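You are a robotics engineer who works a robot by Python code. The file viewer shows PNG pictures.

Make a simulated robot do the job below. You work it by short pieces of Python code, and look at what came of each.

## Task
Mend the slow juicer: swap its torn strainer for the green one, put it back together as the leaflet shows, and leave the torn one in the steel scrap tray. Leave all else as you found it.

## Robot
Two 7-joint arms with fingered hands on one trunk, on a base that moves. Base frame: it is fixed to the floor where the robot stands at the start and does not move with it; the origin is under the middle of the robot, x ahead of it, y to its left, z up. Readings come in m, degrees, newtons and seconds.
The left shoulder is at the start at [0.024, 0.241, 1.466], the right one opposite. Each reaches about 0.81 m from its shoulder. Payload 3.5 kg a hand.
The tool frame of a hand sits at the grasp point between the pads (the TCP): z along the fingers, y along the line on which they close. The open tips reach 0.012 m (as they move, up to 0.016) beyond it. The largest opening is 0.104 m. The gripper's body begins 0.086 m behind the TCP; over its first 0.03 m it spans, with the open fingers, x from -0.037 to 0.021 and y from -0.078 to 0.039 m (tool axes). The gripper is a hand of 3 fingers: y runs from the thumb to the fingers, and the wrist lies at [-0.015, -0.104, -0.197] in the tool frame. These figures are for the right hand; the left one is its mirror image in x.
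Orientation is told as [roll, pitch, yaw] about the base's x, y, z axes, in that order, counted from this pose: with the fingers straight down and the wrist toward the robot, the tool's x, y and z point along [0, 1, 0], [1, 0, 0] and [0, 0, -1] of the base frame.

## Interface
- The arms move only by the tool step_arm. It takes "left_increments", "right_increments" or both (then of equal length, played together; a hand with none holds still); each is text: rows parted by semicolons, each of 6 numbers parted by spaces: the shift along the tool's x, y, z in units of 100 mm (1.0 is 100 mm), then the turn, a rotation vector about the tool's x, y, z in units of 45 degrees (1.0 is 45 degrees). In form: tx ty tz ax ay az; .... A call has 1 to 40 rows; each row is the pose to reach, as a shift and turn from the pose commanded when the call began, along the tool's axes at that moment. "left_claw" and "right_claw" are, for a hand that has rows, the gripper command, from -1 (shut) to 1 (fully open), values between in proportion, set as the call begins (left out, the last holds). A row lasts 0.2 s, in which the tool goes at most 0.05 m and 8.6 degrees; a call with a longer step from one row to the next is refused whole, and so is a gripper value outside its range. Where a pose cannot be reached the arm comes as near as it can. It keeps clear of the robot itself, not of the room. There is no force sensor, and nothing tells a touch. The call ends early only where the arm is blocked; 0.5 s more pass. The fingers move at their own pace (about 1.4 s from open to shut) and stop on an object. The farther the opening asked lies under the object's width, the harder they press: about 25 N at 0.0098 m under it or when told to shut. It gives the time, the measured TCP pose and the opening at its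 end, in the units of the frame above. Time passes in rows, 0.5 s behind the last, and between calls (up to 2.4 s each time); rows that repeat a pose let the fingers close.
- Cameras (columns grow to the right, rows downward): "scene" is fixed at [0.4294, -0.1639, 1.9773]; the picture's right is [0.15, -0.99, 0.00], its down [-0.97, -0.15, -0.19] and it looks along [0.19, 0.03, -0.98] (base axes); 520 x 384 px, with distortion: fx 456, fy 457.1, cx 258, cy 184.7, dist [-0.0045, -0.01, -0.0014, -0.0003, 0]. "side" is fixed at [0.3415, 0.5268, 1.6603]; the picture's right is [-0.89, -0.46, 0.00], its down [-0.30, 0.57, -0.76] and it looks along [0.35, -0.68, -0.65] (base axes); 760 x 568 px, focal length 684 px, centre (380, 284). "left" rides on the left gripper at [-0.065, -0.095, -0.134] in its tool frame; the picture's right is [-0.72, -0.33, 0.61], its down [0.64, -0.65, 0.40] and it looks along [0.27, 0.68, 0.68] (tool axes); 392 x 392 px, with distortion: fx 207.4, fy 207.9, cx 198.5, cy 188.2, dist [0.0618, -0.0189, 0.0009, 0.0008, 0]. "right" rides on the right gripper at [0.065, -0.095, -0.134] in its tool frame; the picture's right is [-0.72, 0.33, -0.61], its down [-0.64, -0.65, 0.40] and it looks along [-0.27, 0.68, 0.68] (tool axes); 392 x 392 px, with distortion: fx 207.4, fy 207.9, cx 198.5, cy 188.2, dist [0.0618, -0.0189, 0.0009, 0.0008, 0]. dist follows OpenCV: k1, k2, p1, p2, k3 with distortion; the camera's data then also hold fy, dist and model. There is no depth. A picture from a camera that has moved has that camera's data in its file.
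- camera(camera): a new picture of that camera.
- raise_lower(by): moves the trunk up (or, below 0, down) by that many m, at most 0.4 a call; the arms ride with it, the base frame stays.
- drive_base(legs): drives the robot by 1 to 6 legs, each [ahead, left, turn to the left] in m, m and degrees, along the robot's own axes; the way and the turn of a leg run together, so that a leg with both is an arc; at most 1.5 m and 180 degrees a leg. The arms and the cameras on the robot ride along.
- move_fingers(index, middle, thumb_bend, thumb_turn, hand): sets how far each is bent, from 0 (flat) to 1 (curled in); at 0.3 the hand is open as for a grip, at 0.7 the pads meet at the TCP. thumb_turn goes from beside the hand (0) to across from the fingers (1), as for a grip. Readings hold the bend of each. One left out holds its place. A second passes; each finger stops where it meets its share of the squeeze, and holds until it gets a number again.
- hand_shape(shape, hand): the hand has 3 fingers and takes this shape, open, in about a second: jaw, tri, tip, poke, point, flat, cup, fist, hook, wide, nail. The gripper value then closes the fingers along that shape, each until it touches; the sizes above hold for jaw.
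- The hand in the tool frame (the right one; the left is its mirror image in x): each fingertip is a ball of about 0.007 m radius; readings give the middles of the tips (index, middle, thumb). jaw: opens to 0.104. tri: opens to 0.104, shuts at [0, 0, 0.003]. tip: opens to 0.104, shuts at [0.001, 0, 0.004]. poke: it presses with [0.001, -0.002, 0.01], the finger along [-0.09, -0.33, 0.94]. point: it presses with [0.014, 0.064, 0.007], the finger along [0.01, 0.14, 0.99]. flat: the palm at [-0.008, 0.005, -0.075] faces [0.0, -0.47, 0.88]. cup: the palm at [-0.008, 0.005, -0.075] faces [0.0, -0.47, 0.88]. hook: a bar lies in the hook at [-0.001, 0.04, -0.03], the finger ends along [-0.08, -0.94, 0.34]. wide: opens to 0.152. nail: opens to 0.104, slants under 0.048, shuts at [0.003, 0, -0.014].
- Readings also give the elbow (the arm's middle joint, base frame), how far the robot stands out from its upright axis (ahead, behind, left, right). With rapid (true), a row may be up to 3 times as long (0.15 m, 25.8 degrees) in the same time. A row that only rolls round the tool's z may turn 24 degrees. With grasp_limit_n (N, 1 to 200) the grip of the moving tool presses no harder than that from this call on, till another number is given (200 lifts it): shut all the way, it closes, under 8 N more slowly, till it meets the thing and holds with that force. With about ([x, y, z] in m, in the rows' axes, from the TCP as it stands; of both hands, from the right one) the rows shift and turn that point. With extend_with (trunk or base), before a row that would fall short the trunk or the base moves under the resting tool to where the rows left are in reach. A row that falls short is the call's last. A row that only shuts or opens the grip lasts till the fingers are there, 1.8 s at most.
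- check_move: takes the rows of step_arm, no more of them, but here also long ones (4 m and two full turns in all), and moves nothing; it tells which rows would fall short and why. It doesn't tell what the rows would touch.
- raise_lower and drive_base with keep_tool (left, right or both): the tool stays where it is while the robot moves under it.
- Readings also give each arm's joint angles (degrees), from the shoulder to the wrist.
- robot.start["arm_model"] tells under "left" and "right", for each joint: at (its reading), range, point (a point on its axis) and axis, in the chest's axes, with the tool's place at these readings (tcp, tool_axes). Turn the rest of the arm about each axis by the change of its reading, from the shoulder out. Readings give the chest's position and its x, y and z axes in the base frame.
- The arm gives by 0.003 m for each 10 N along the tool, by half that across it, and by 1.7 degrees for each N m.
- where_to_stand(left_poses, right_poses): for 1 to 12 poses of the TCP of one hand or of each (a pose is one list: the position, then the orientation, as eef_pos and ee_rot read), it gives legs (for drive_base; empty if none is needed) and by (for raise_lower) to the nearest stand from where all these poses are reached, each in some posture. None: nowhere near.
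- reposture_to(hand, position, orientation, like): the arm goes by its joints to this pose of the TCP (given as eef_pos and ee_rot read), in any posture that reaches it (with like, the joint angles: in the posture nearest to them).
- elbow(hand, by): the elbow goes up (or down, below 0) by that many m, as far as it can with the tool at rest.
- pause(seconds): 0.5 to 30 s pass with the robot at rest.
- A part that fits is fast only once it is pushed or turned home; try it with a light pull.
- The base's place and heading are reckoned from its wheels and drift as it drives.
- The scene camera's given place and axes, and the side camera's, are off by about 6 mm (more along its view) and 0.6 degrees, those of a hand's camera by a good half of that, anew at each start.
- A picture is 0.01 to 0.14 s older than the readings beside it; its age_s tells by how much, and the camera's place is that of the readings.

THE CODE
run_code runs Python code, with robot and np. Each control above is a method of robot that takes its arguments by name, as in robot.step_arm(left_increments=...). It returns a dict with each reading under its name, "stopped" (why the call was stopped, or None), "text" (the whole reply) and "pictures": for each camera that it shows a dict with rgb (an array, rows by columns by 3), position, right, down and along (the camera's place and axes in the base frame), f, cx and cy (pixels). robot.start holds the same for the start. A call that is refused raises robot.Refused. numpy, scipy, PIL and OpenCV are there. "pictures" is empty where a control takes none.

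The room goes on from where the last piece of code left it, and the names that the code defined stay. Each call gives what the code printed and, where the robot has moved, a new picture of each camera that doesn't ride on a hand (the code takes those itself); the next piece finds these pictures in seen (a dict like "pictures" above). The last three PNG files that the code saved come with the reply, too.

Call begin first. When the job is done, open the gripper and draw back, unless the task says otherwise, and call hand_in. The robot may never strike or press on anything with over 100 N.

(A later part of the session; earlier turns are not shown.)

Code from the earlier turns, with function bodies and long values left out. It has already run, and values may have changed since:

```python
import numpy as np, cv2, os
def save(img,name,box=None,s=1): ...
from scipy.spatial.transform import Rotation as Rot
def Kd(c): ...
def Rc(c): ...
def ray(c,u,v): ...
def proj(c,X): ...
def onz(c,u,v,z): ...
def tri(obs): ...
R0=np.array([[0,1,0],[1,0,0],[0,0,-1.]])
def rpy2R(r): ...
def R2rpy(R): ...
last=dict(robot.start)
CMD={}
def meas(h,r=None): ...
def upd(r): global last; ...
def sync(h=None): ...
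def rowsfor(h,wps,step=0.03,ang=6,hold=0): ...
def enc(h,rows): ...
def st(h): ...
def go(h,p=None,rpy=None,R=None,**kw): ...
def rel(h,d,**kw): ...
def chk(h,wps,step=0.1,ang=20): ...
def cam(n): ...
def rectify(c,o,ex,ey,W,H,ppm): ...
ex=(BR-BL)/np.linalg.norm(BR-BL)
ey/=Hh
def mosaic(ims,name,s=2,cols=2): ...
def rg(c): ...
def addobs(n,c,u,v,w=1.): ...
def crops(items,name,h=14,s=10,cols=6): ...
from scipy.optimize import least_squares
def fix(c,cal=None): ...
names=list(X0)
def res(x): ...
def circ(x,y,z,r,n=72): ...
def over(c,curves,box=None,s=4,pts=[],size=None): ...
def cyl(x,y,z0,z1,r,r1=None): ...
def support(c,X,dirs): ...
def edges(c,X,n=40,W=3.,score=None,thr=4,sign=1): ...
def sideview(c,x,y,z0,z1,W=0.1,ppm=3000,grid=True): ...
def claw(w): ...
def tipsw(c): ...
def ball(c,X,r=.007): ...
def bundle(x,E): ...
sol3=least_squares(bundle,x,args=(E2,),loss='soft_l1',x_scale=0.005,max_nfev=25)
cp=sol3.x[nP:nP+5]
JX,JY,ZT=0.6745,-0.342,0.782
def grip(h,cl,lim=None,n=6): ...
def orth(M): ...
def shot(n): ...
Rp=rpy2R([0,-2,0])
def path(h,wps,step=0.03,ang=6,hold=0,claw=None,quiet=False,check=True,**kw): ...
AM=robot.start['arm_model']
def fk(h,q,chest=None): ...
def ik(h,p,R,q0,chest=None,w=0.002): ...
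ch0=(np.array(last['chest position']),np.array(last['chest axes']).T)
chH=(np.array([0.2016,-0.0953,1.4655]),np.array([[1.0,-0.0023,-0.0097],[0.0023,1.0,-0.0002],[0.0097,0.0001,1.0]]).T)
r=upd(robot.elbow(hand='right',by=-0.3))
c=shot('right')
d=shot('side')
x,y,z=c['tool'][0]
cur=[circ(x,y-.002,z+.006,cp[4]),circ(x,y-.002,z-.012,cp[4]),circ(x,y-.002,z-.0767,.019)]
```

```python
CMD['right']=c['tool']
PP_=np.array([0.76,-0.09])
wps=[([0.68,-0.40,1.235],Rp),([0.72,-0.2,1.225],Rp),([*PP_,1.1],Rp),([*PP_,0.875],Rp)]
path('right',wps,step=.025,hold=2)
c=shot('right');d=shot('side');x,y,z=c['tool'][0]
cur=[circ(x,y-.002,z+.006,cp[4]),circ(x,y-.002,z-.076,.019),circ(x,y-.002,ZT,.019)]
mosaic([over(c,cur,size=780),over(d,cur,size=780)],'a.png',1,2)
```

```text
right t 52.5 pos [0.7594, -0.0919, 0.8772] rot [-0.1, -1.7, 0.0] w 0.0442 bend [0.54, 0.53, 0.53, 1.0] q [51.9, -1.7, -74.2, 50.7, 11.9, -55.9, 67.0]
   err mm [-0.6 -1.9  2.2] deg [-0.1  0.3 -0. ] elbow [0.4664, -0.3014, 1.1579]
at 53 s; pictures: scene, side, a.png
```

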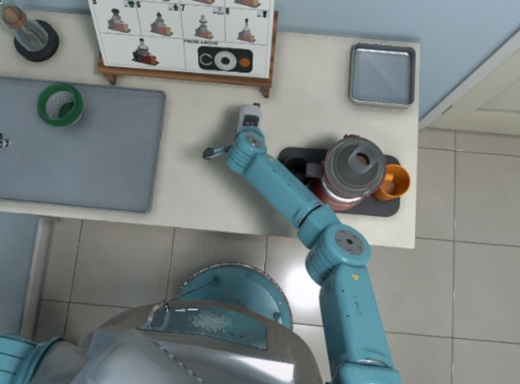

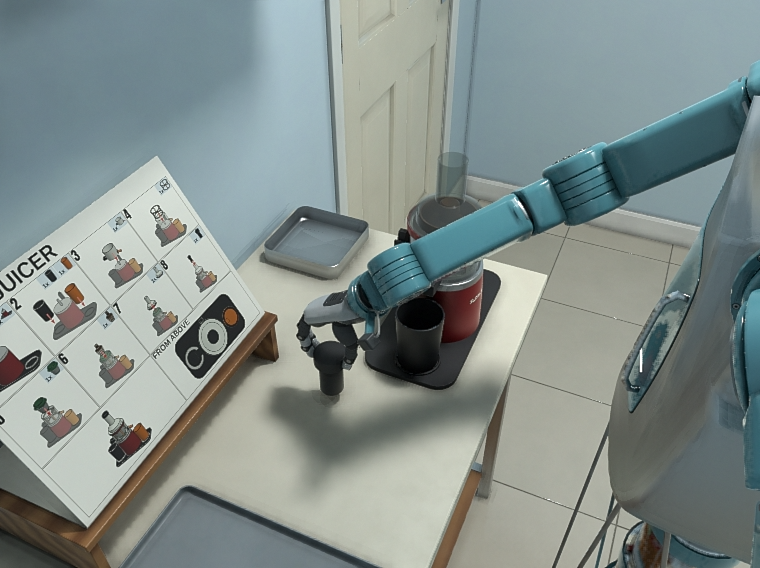

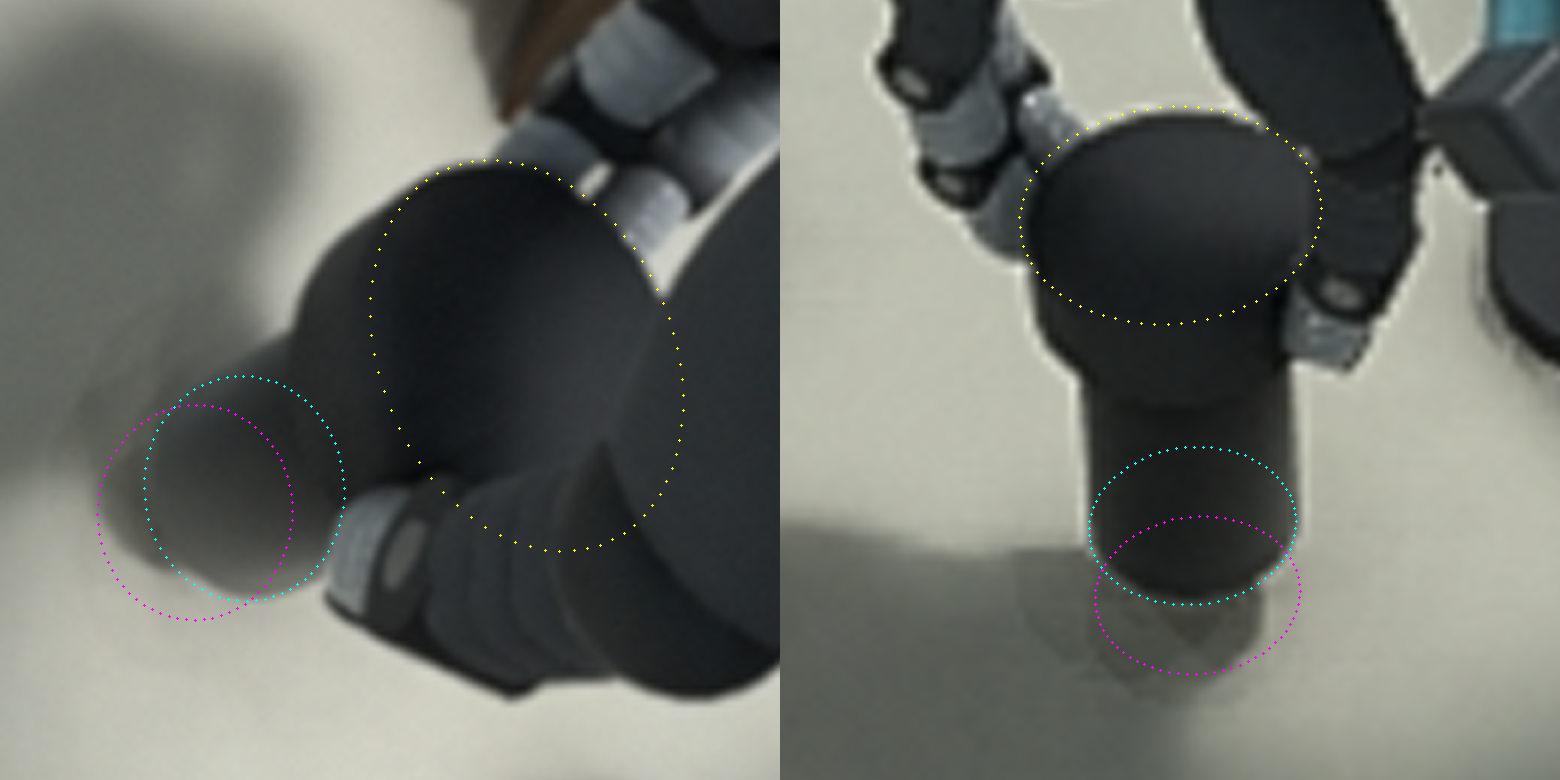

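```python
def shift(a,b,uv,h=12):
    u,v=int(round(uv[0])),int(round(uv[1]))
    A=cv2.cvtColor(a['rgb'],cv2.COLOR_RGB2GRAY).astype('f4');B=cv2.cvtColor(b['rgb'],cv2.COLOR_RGB2GRAY).astype('f4')
    t=A[v-h:v+h+1,u-h:u+h+1];M=np.array([[1,0,u-h],[0,1,v-h]],'f4')
    m=cv2.matchTemplate(B[max(0,v-h-15):v+h+16,max(0,u-h-15):u+h+16],t,cv2.TM_CCOEFF_NORMED);_,mx,_,(i,j)=cv2.minMaxLoc(m)
    M[0,2]=max(0,u-h-15)+i;M[1,2]=max(0,v-h-15)+j
    try: _,M=cv2.findTransformECC(t,B,M,cv2.MOTION_TRANSLATION,(3,60,1e-5),None,1)
    except Exception as e: return None
    return np.array([M[0,2]-(u-h),M[1,2]-(v-h)]).round(2)
go('right',[*PP_,0.863],step=.006,quiet=True)
d0=shot('side');c0=shot('right');uv=proj(fix(d0),[PP_[0],PP_[1],0.80])[0]
for z in (0.860,0.858,0.856):
    go('right',[*PP_,z],quiet=True,hold=1);d=shot('side');c=shot('right')
    print(z,c['tool'][0],'foot',shift(d0,d,uv+[0,4],14),'hand',shift(d0,d,(310,320),12),'in hand',shift(c0,c,(150,215),14),last['right_width'])
x,y,z=c['tool'][0]
cur=[circ(x,y-.002,z+.006,cp[4]),circ(x,y-.002,ZT,.019)]
mosaic([over(c,cur,size=780),over(d,cur,size=780)],'a.png',1,2)
```

```text
0.86 [ 0.7605 -0.0911  0.8612] foot [-0.36  0.28] hand [-0.37  1.62] in hand [ 1.14 -0.95] 0.0435
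0.858 [ 0.7598 -0.0909  0.86  ] foot [-0.3   0.54] hand [-0.18  2.38] in hand [ 1.77 -1.72] 0.0435
0.856 [ 0.76   -0.0906  0.8597] foot [-0.37  0.8 ] hand [-0.39  2.68] in hand [ 1.87 -1.45] 0.0435
at 55 s; pictures: scene, side, a.png
```

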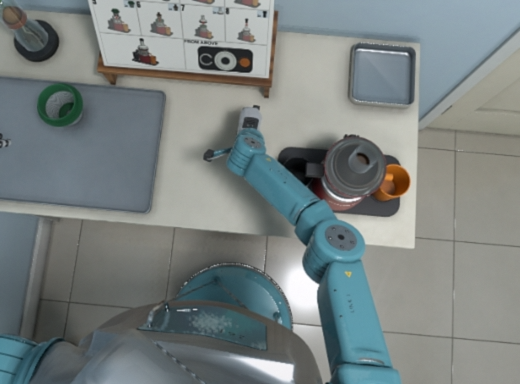

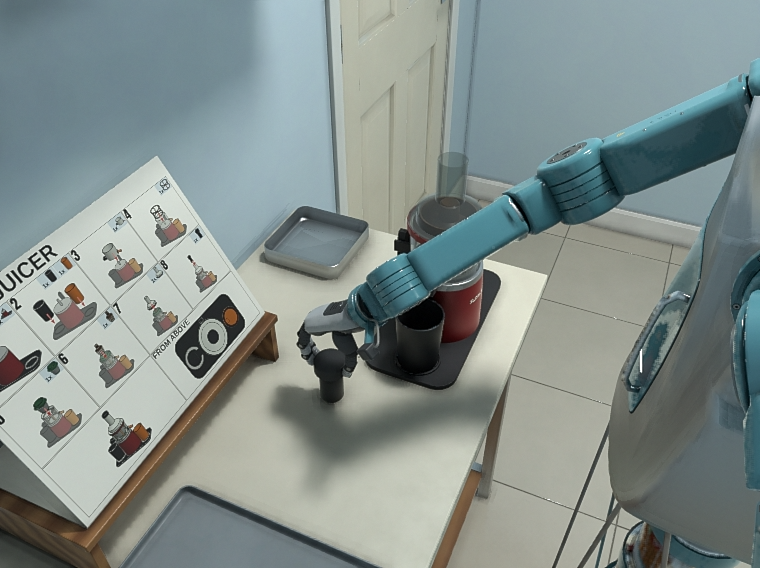

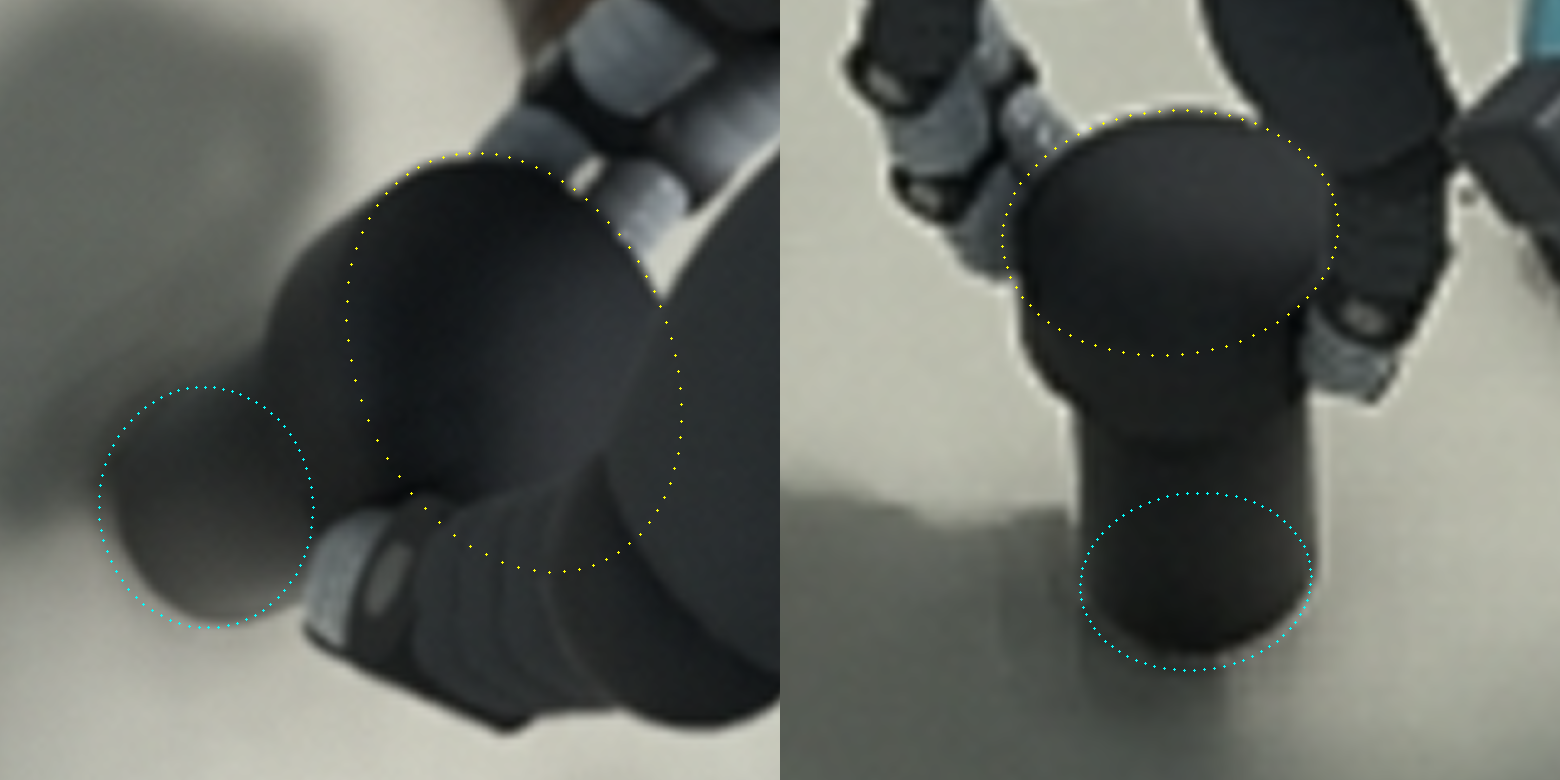

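```python
for z in (0.854,):
    go('right',[*PP_,z],hold=1);d=shot('side');c=shot('right')
    print(z,c['tool'][0],'foot',shift(d0,d,uv+[0,4],14),'hand',shift(d0,d,(310,320),12),'cap',shift(d0,d,(325,358),10),'in hand',shift(c0,c,(150,215),14),last['right_width'])
mosaic([over(k,[],box=(290,330,370,420),s=8) for k in (d0,d)],'a.png',1,2)
```

```text
right t 55.4 pos [0.7596, -0.0906, 0.8598] rot [-0.1, -1.9, 0.0] w 0.0436 bend [0.54, 0.53, 0.53, 1.0] q [54.8, -3.6, -83.6, 43.9, 16.9, -50.3, 72.2]
   err mm [-0.4 -0.6  5.8] deg [-0.1  0.1 -0. ] elbow [0.4717, -0.2899, 1.1641]
0.854 [ 0.7602 -0.0905  0.8596] foot [-0.48  0.79] hand [-0.32  2.75] cap [-0.53  2.25] in hand [ 2.01 -1.88] 0.0436
at 55 s; pictures: scene, side, a.png
```

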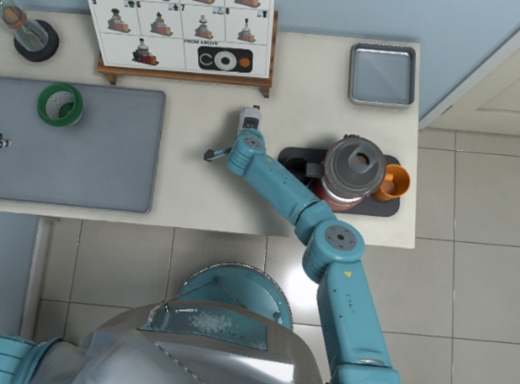

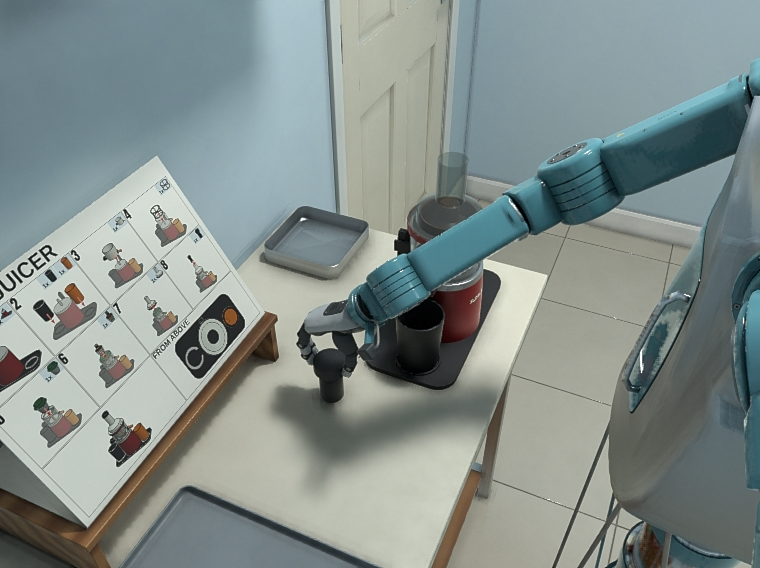

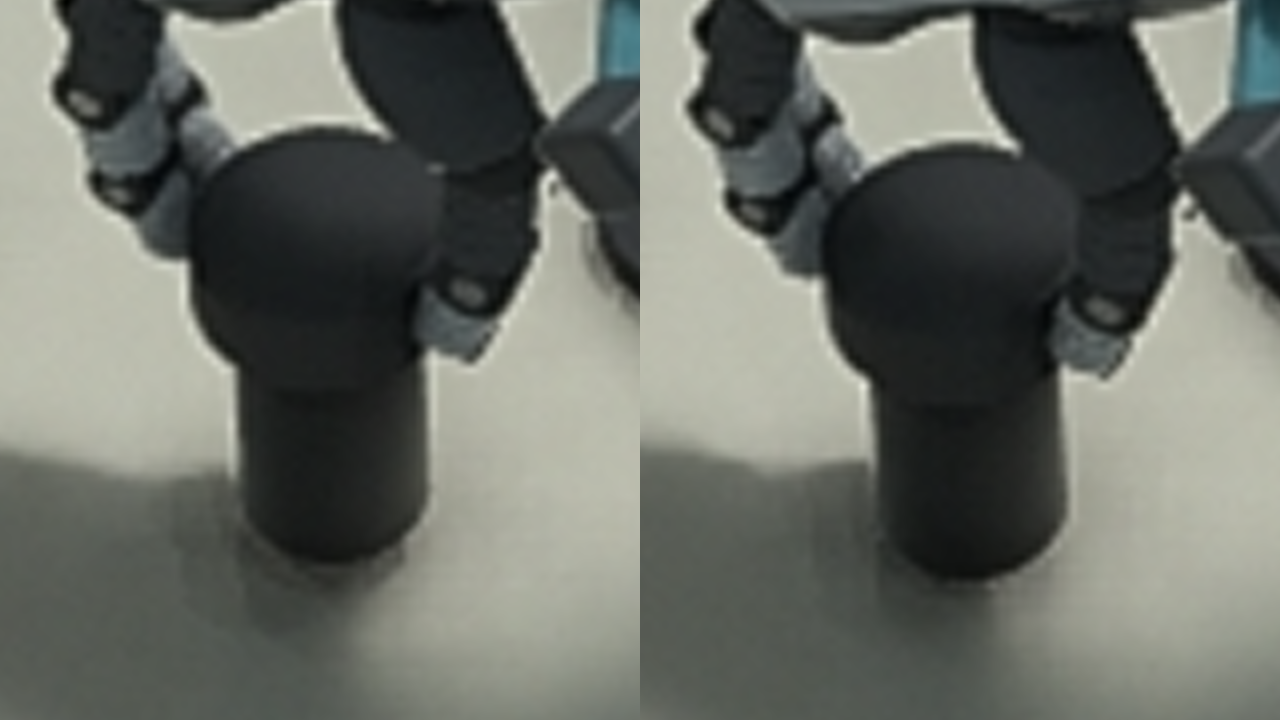

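```python
go('right',[*PP_,0.857],quiet=True)
PUSH_PARK=(CMD['right'][0].copy(),CMD['right'][1].copy()); PUSH_PARK_M=shot('right')
grip('right',claw(0.078),n=5)
rel('right',[0,0,.06],step=.015,quiet=True)
cP=shot('right')
path('right',[([*PP_,1.1],R0),([0.71,-0.2,1.18],R0),([JX,JY+.0015,1.17],R0)],step=.03,hold=2)
c=shot('right');d=shot('side')
cur=[circ(JX,JY,cp[2],.024),circ(JX,JY,1.05,.024),circ(JX,JY,1.0,.069)]
mosaic([over(c,cur,size=780),over(d,cur,size=780)],'a.png',1,2)
```

```text
right t 58.2 pos [0.7603, -0.09, 0.8585] rot [-0.1, -1.8, 0.0] w 0.078 bend [0.4, 0.4, 0.4, 0.99] q [54.7, -3.4, -83.5, 44.3, 16.9, -50.5, 72.3]
   err mm [0.3 0.  1.5] deg [-0.1  0.2 -0. ] elbow [0.473, -0.2912, 1.1633]
   tips [[0.0062, 0.0446, 0.0038], [-0.0112, 0.0458, 0.0037], [0.0003, -0.0476, 0.0038]]
right t 63.3 pos [0.6767, -0.3411, 1.1691] rot [0.0, 0.1, 0.0] w 0.078 bend [0.4, 0.4, 0.4, 0.99] q [67.9, 54.8, -55.5, 120.2, 53.2, -88.7, 55.1]
   err mm [ 2.2 -0.6 -0.9] deg [0.  0.1 0. ] elbow [0.4156, -0.5705, 1.2817]
at 63 s; pictures: scene, side, a.png
```

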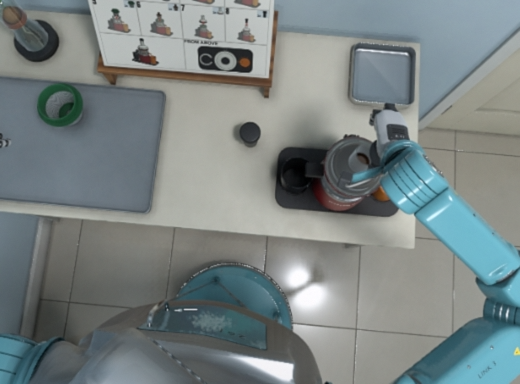

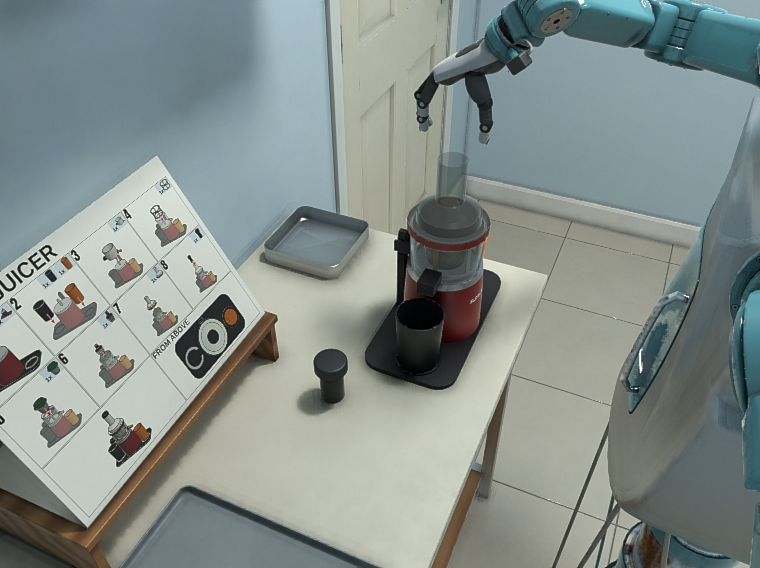

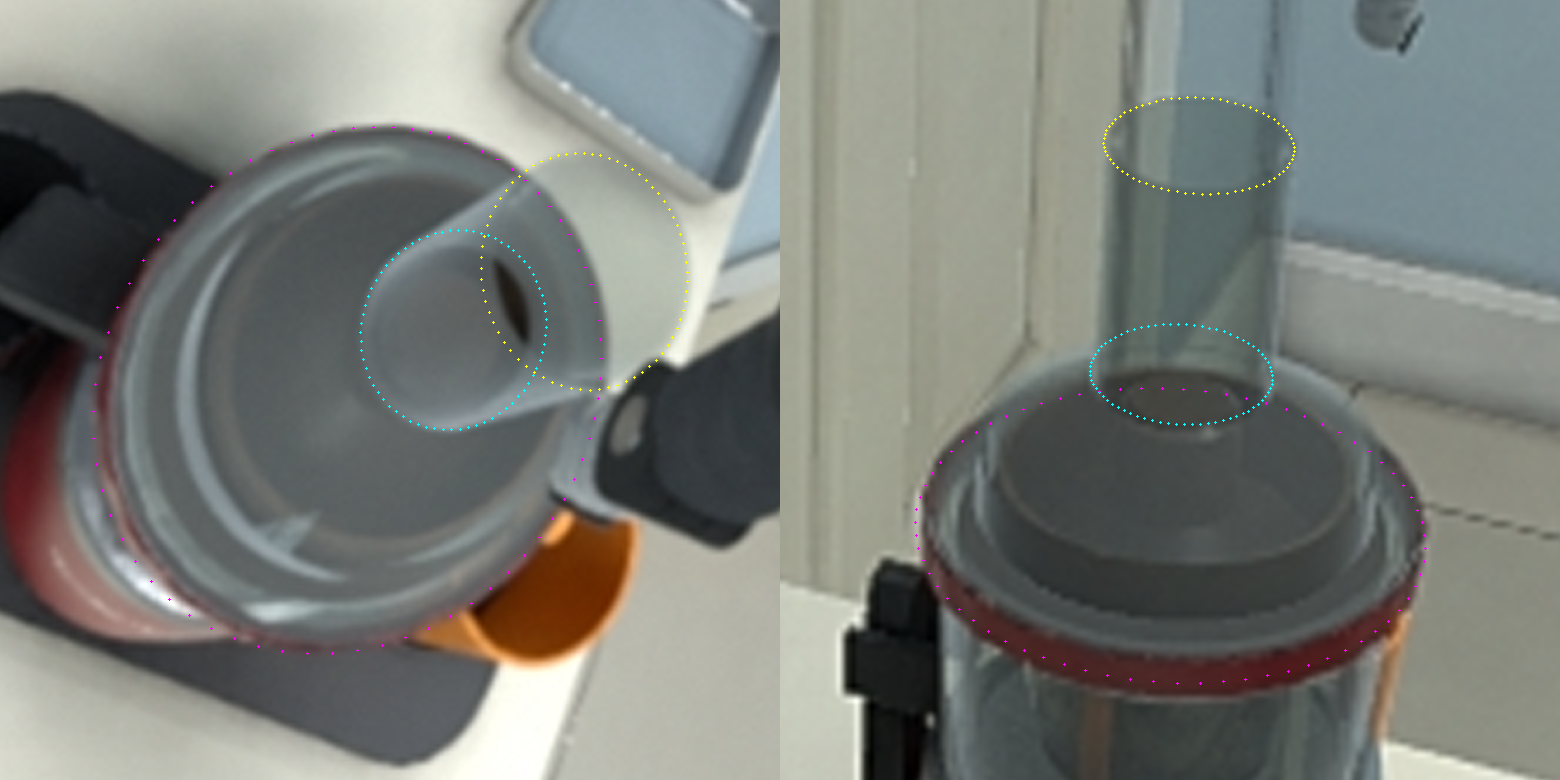

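```python
REF_LID={'side':d,'right':c}
go('right',[JX-.001,JY+.002,1.102],[0,0,0],step=.012,hold=2)
grip('right',-1,15)
LID_IN=CMD['right'][0].copy()
c=shot('right');d=shot('side');T=tipsw(c);print(c['tool'][0],T)
REF_LID['grip']=c;REF_LID['gripside']=d
rel('right',[0,0,.008],step=.004,hold=2)
c2=shot('right');d2=shot('side')
cur=[circ(JX,JY,cp[2],.024),circ(JX,JY,1.0,.069)]
mosaic([over(k,cur,size=700) for k in (c,d,c2,d2)],'a.png',1,2)
```

```text
right t 65.0 pos [0.6745, -0.3403, 1.1031] rot [0.0, 0.1, -0.1] w 0.078 bend [0.4, 0.4, 0.4, 0.99] q [60.6, 56.1, -60.2, 120.1, 45.0, -80.5, 57.8]
   err mm [ 1.  -0.3  1.1] deg [ 0.   0.1 -0.1] elbow [0.4039, -0.5729, 1.2556]
right t 68.2 pos [0.6757, -0.3394, 1.1037] rot [0.0, 0.1, -0.1] w 0.0409 bend [0.55, 0.55, 0.54, 1.0] q [60.6, 56.0, -60.2, 119.9, 45.0, -80.5, 57.7]
   err mm [2.2 0.6 1.7] deg [ 0.   0.1 -0.1] elbow [0.403, -0.5725, 1.259]
   tips [[0.007, 0.0259, 0.0042], [-0.0115, 0.0269, 0.0041], [-0.0002, -0.0285, 0.0036]]
[ 0.6753 -0.3402  1.1031] [[ 0.7013 -0.3333  1.0988]
 [ 0.7022 -0.3518  1.099 ]
 [ 0.6468 -0.3404  1.0996]]
right t 69.1 pos [0.6758, -0.3411, 1.109] rot [0.0, 0.2, 0.0] w 0.0397 bend [0.55, 0.55, 0.55, 1.0] q [61.2, 56.1, -59.8, 120.3, 45.9, -81.3, 57.5]
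   err mm [ 2.3 -1.1 -1. ] deg [0.  0.2 0. ] elbow [0.4027, -0.5733, 1.2604]
at 69 s; pictures: scene, side, a.png
```

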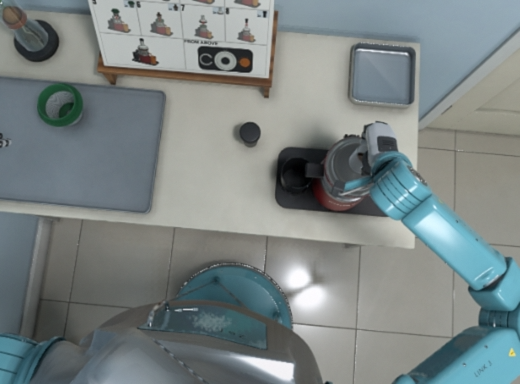

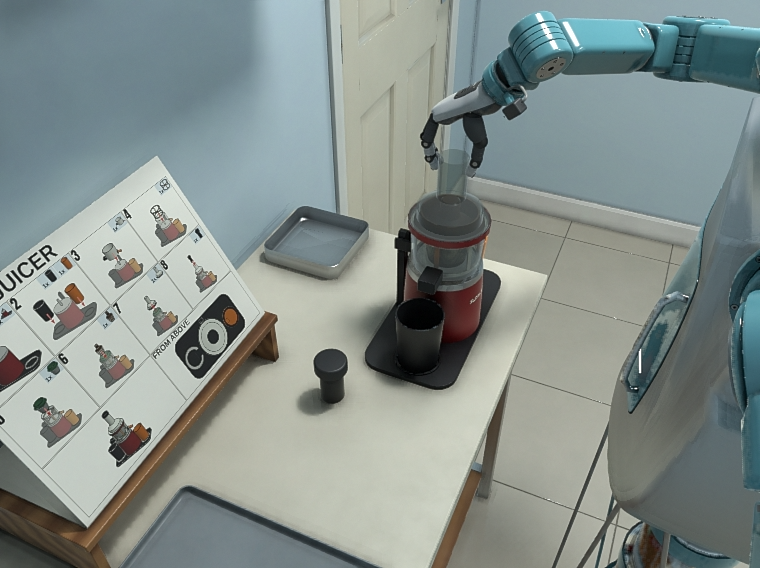

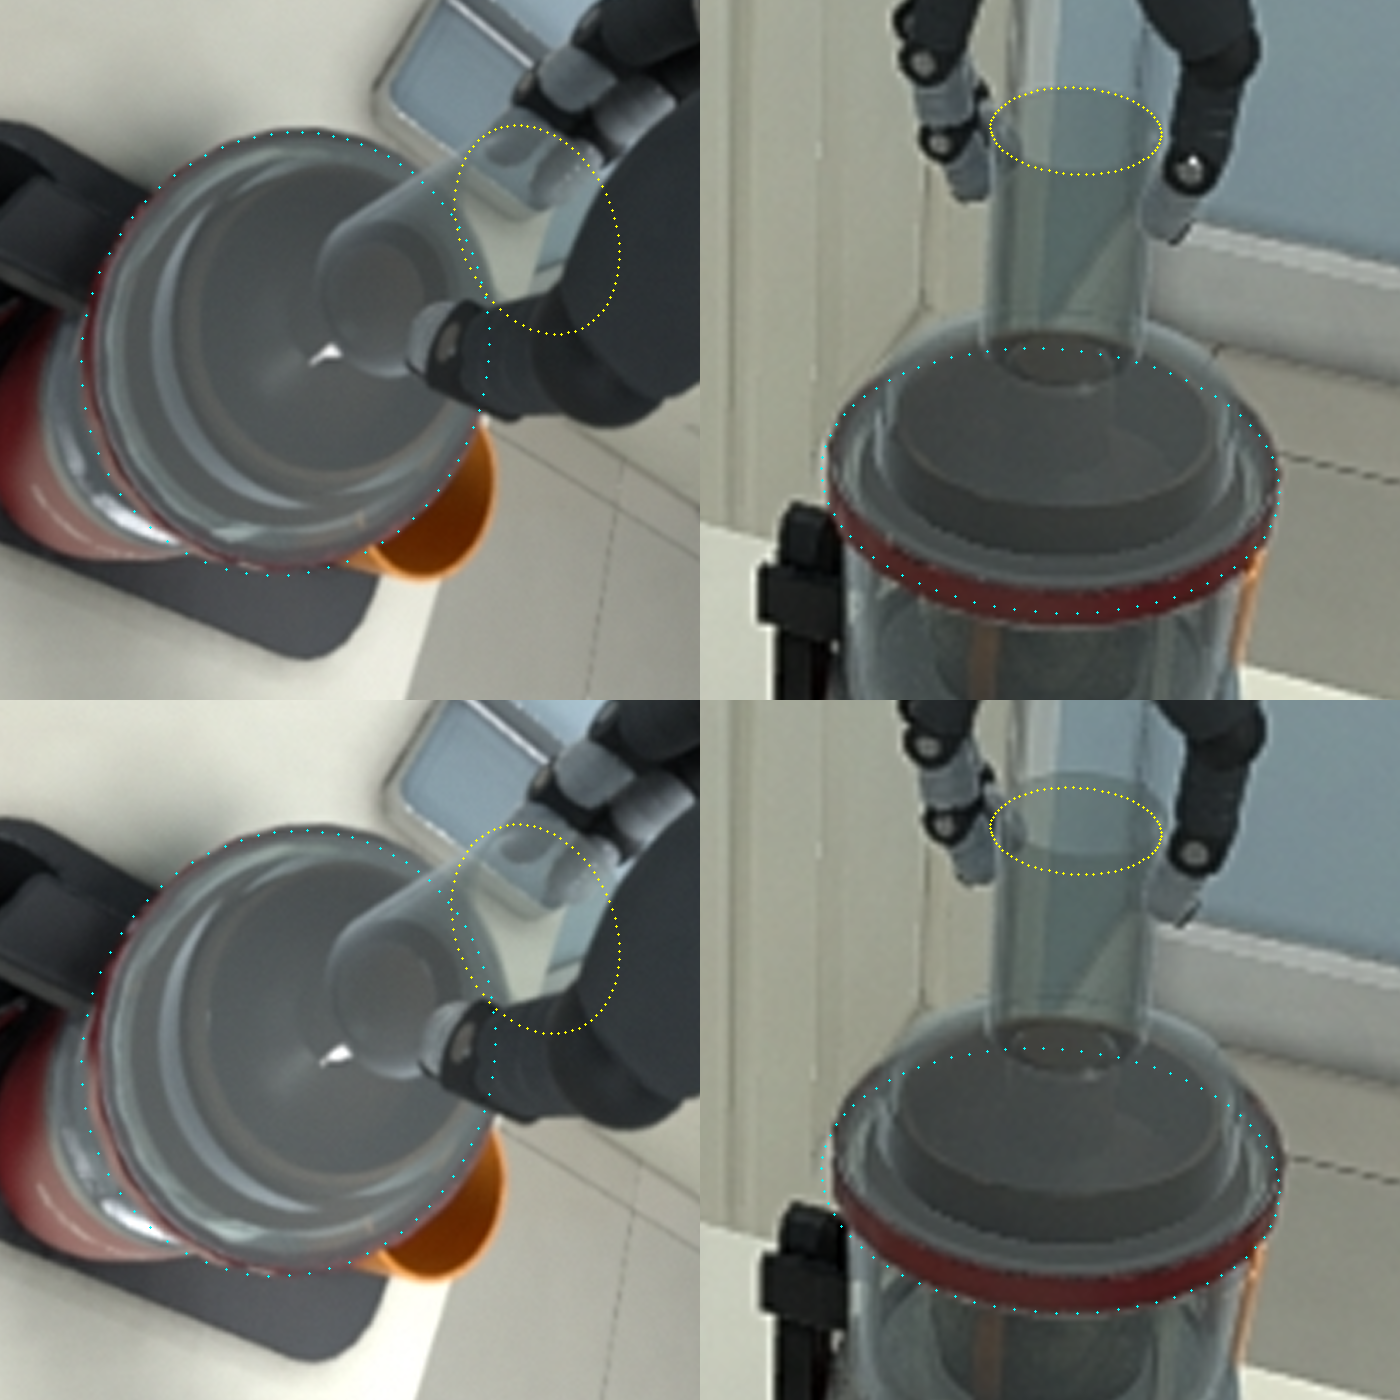

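```python
for nm,uv,h in [('spout',(428,282),13),('fork',(402,245),9),('post top',(403,233),6),('ring',(440,246),8),('collar',(445,226),9),('chute',(452,158),10),('text',(476,297),9),('cup',(420,312),18),('steel ring',(462,284),8),('plate',(440,382),10),('wiper',(438,258),6)]:
    print(nm,shift(d,d2,uv,h))
mosaic([over(k,[],box=(385,180,505,330),s=6.5) for k in (d,d2)],'a.png',1,2)
```

```text
spout [ 0.42 -0.78]
fork [ 0.41 -2.06]
post top [ 0.13 -0.23]
ring [ 1.74 -2.31]
collar [ 2.92 -2.24]
chute [ 0.46 -2.87]
text [-0.01  0.01]
cup [-0.01 -0.  ]
steel ring [0.52 0.31]
plate [0.01 0.01]
wiper [ 0.87 -2.11]
at 69 s; pictures: a.png
```

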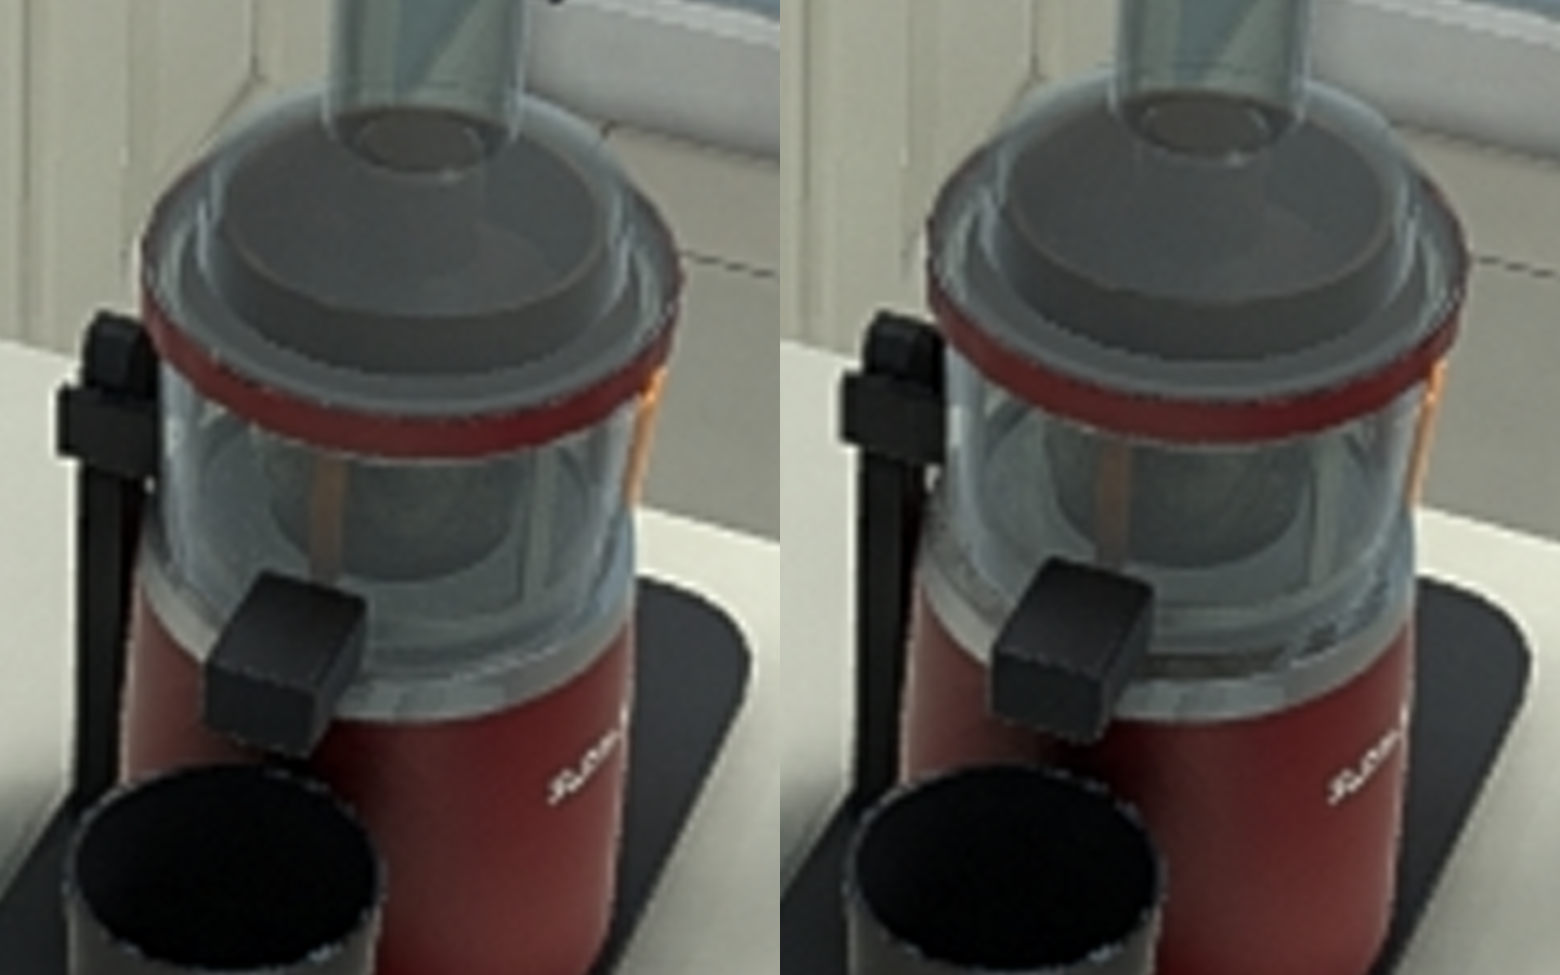

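```python
go('right',LID_IN+[0,0,-.001],step=.003,hold=2)
d3=shot('side')
grip('right',claw(0.078),n=5)
d4=shot('side')
for nm,uv,h in [('spout',(420,285),6),('fork',(399,245),7),('ring',(440,246),8),('collar',(445,226),9),('text',(476,297),9),('wiper',(438,258),6)]:
    print(nm,shift(REF_LID['side'],d3,uv,h),shift(REF_LID['side'],d4,uv,h))
go('right',[JX,JY,1.17],quiet=True)
mosaic([over(k,[],box=(385,180,505,330),s=6.5) for k in (REF_LID['side'],d4)],'a.png',1,2)
```

```text
right t 70.2 pos [0.6759, -0.3407, 1.1025] rot [0.1, 0.0, 0.0] w 0.0399 bend [0.55, 0.55, 0.55, 1.0] q [60.4, 56.0, -60.0, 120.1, 44.8, -80.5, 57.7]
   err mm [ 2.4 -0.7  1.5] deg [0.1 0.  0. ] elbow [0.4018, -0.5727, 1.2555]
right t 72.6 pos [0.6746, -0.3404, 1.1015] rot [0.0, 0.1, 0.0] w 0.0791 bend [0.4, 0.4, 0.4, 0.99] q [60.3, 56.0, -60.1, 120.1, 44.9, -80.5, 57.8]
   err mm [ 1.1 -0.4  0.5] deg [0.  0.1 0. ] elbow [0.4018, -0.5727, 1.2555]
   tips [[0.0061, 0.0465, 0.0037], [-0.0104, 0.0456, 0.0037], [-0.0004, -0.0471, 0.0028]]
spout [0.53 0.35] [0.59 0.39]
fork [-0.    0.42] [0.   0.42]
ring [0.09 0.16] [0.14 0.17]
collar [0.95 0.05] [1.06 0.06]
text [ 0.03 -0.  ] [ 0.01 -0.01]
wiper [0.52 0.71] [0.57 0.7 ]
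at 74 s; pictures: scene, side, a.png
```

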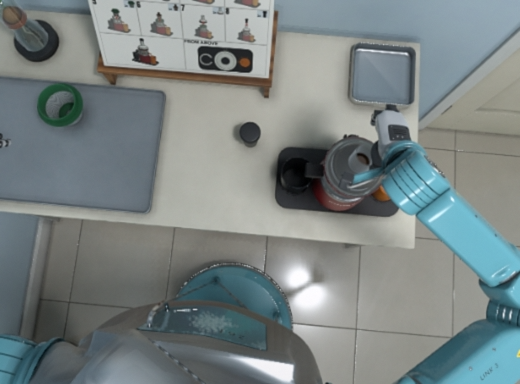

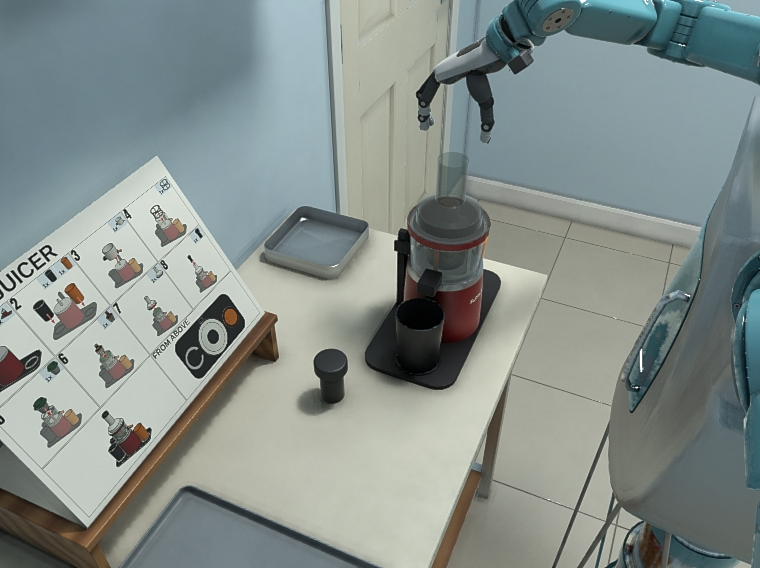

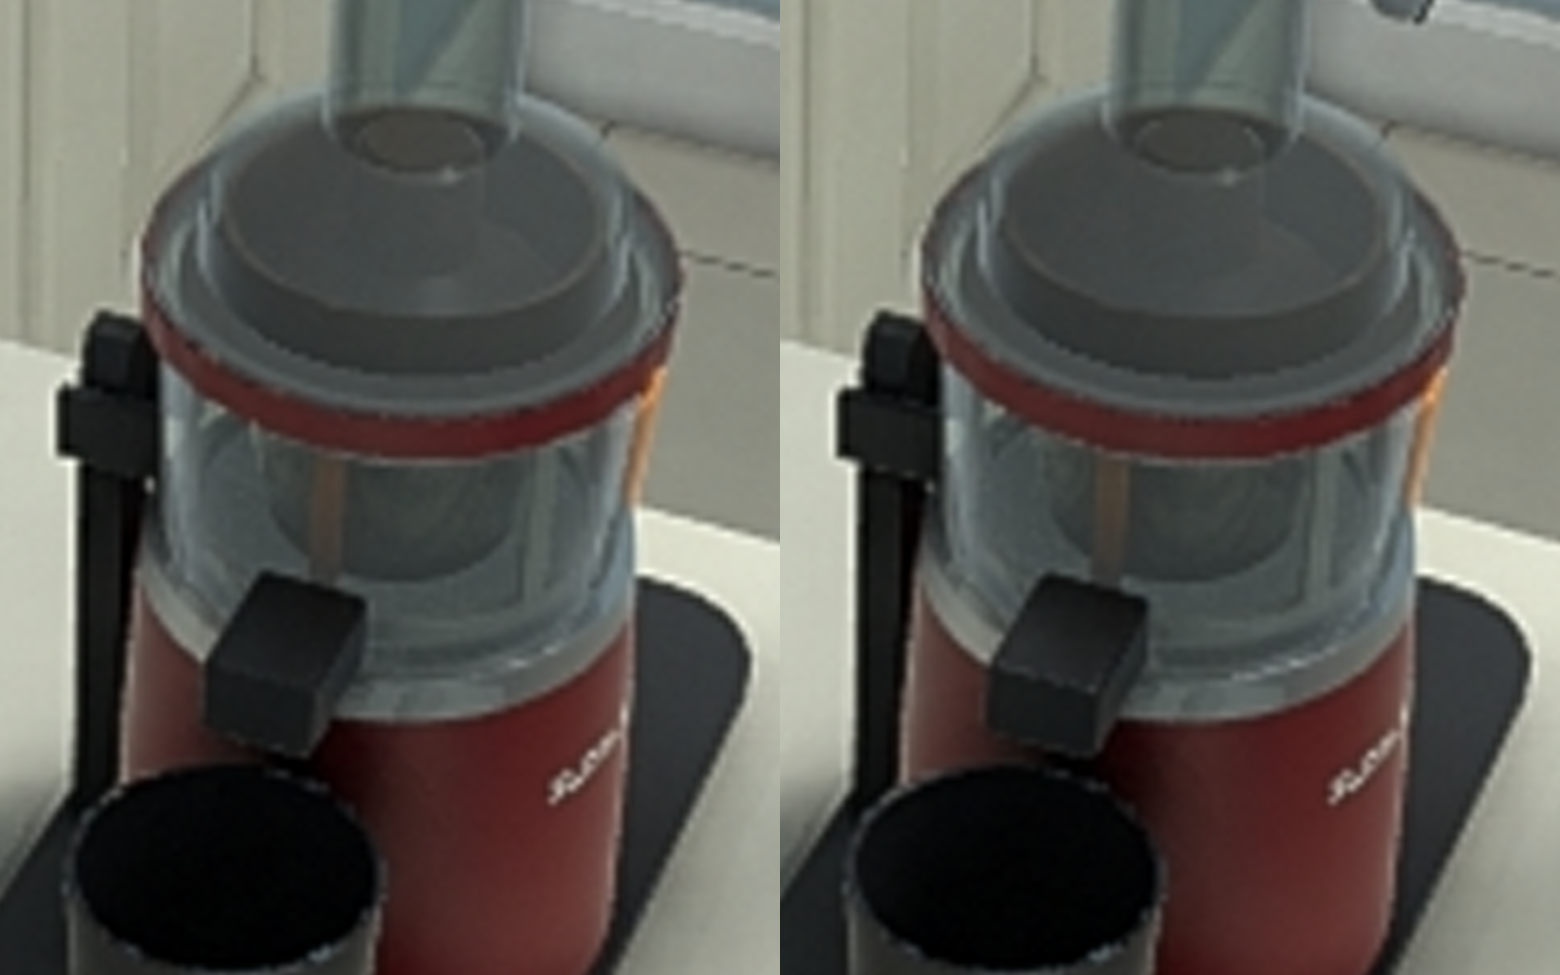

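```python
LP={n:sol3.x[24+3*i:27+3*i] for i,n in enumerate(names)};print(LP['p7'],LP['p6'],LP['p3'],LP['abC'])
sync('left')
R35=rpy2R([0,0,35])
path('left',[([0.65,0.28,1.05],R0),([0.78,0.14,1.0],R35),([0.83,0.135,0.975],R35)],claw=-0.8,hold=2)
c=shot('left');LF7=c
e1=LP['p8']-LP['p5'];e1=ex;nrm=np.linalg.svd(np.array([LP[k]-LP['p7'] for k in LP if k not in('FR','BR','legR','legL')]))[2][2]
e1=ex-nrm*(ex@nrm);e1/=np.linalg.norm(e1);e2=ey-nrm*(ey@nrm);e2-=e1*(e2@e1);e2/=np.linalg.norm(e2)
save(rectify(fix(c),LP['p7']-.11*e1-.11*e2,e1,e2,.22,.22,6000),'b.png');save(c['rgb'],'a.png',None,2)
```

```text
[0.9494 0.044  0.996 ] [0.9415 0.1462 0.996 ] [0.9931 0.049  1.0728] [ 0.9106 -0.0092  0.9228]
left t 77.4 pos [0.8297, 0.1357, 0.9729] rot [-0.1, 0.1, 35.1] w 0.0106 bend [0.66, 0.66, 0.66, 1.0] q [48.9, 8.5, -30.4, 58.8, -3.3, -77.2, 57.4]
   err mm [-0.3  0.7 -2.1] deg [-0.1  0.   0.1] elbow [0.469, 0.1736, 1.1587]
at 77 s; pictures: scene, side, b.png, a.png
```

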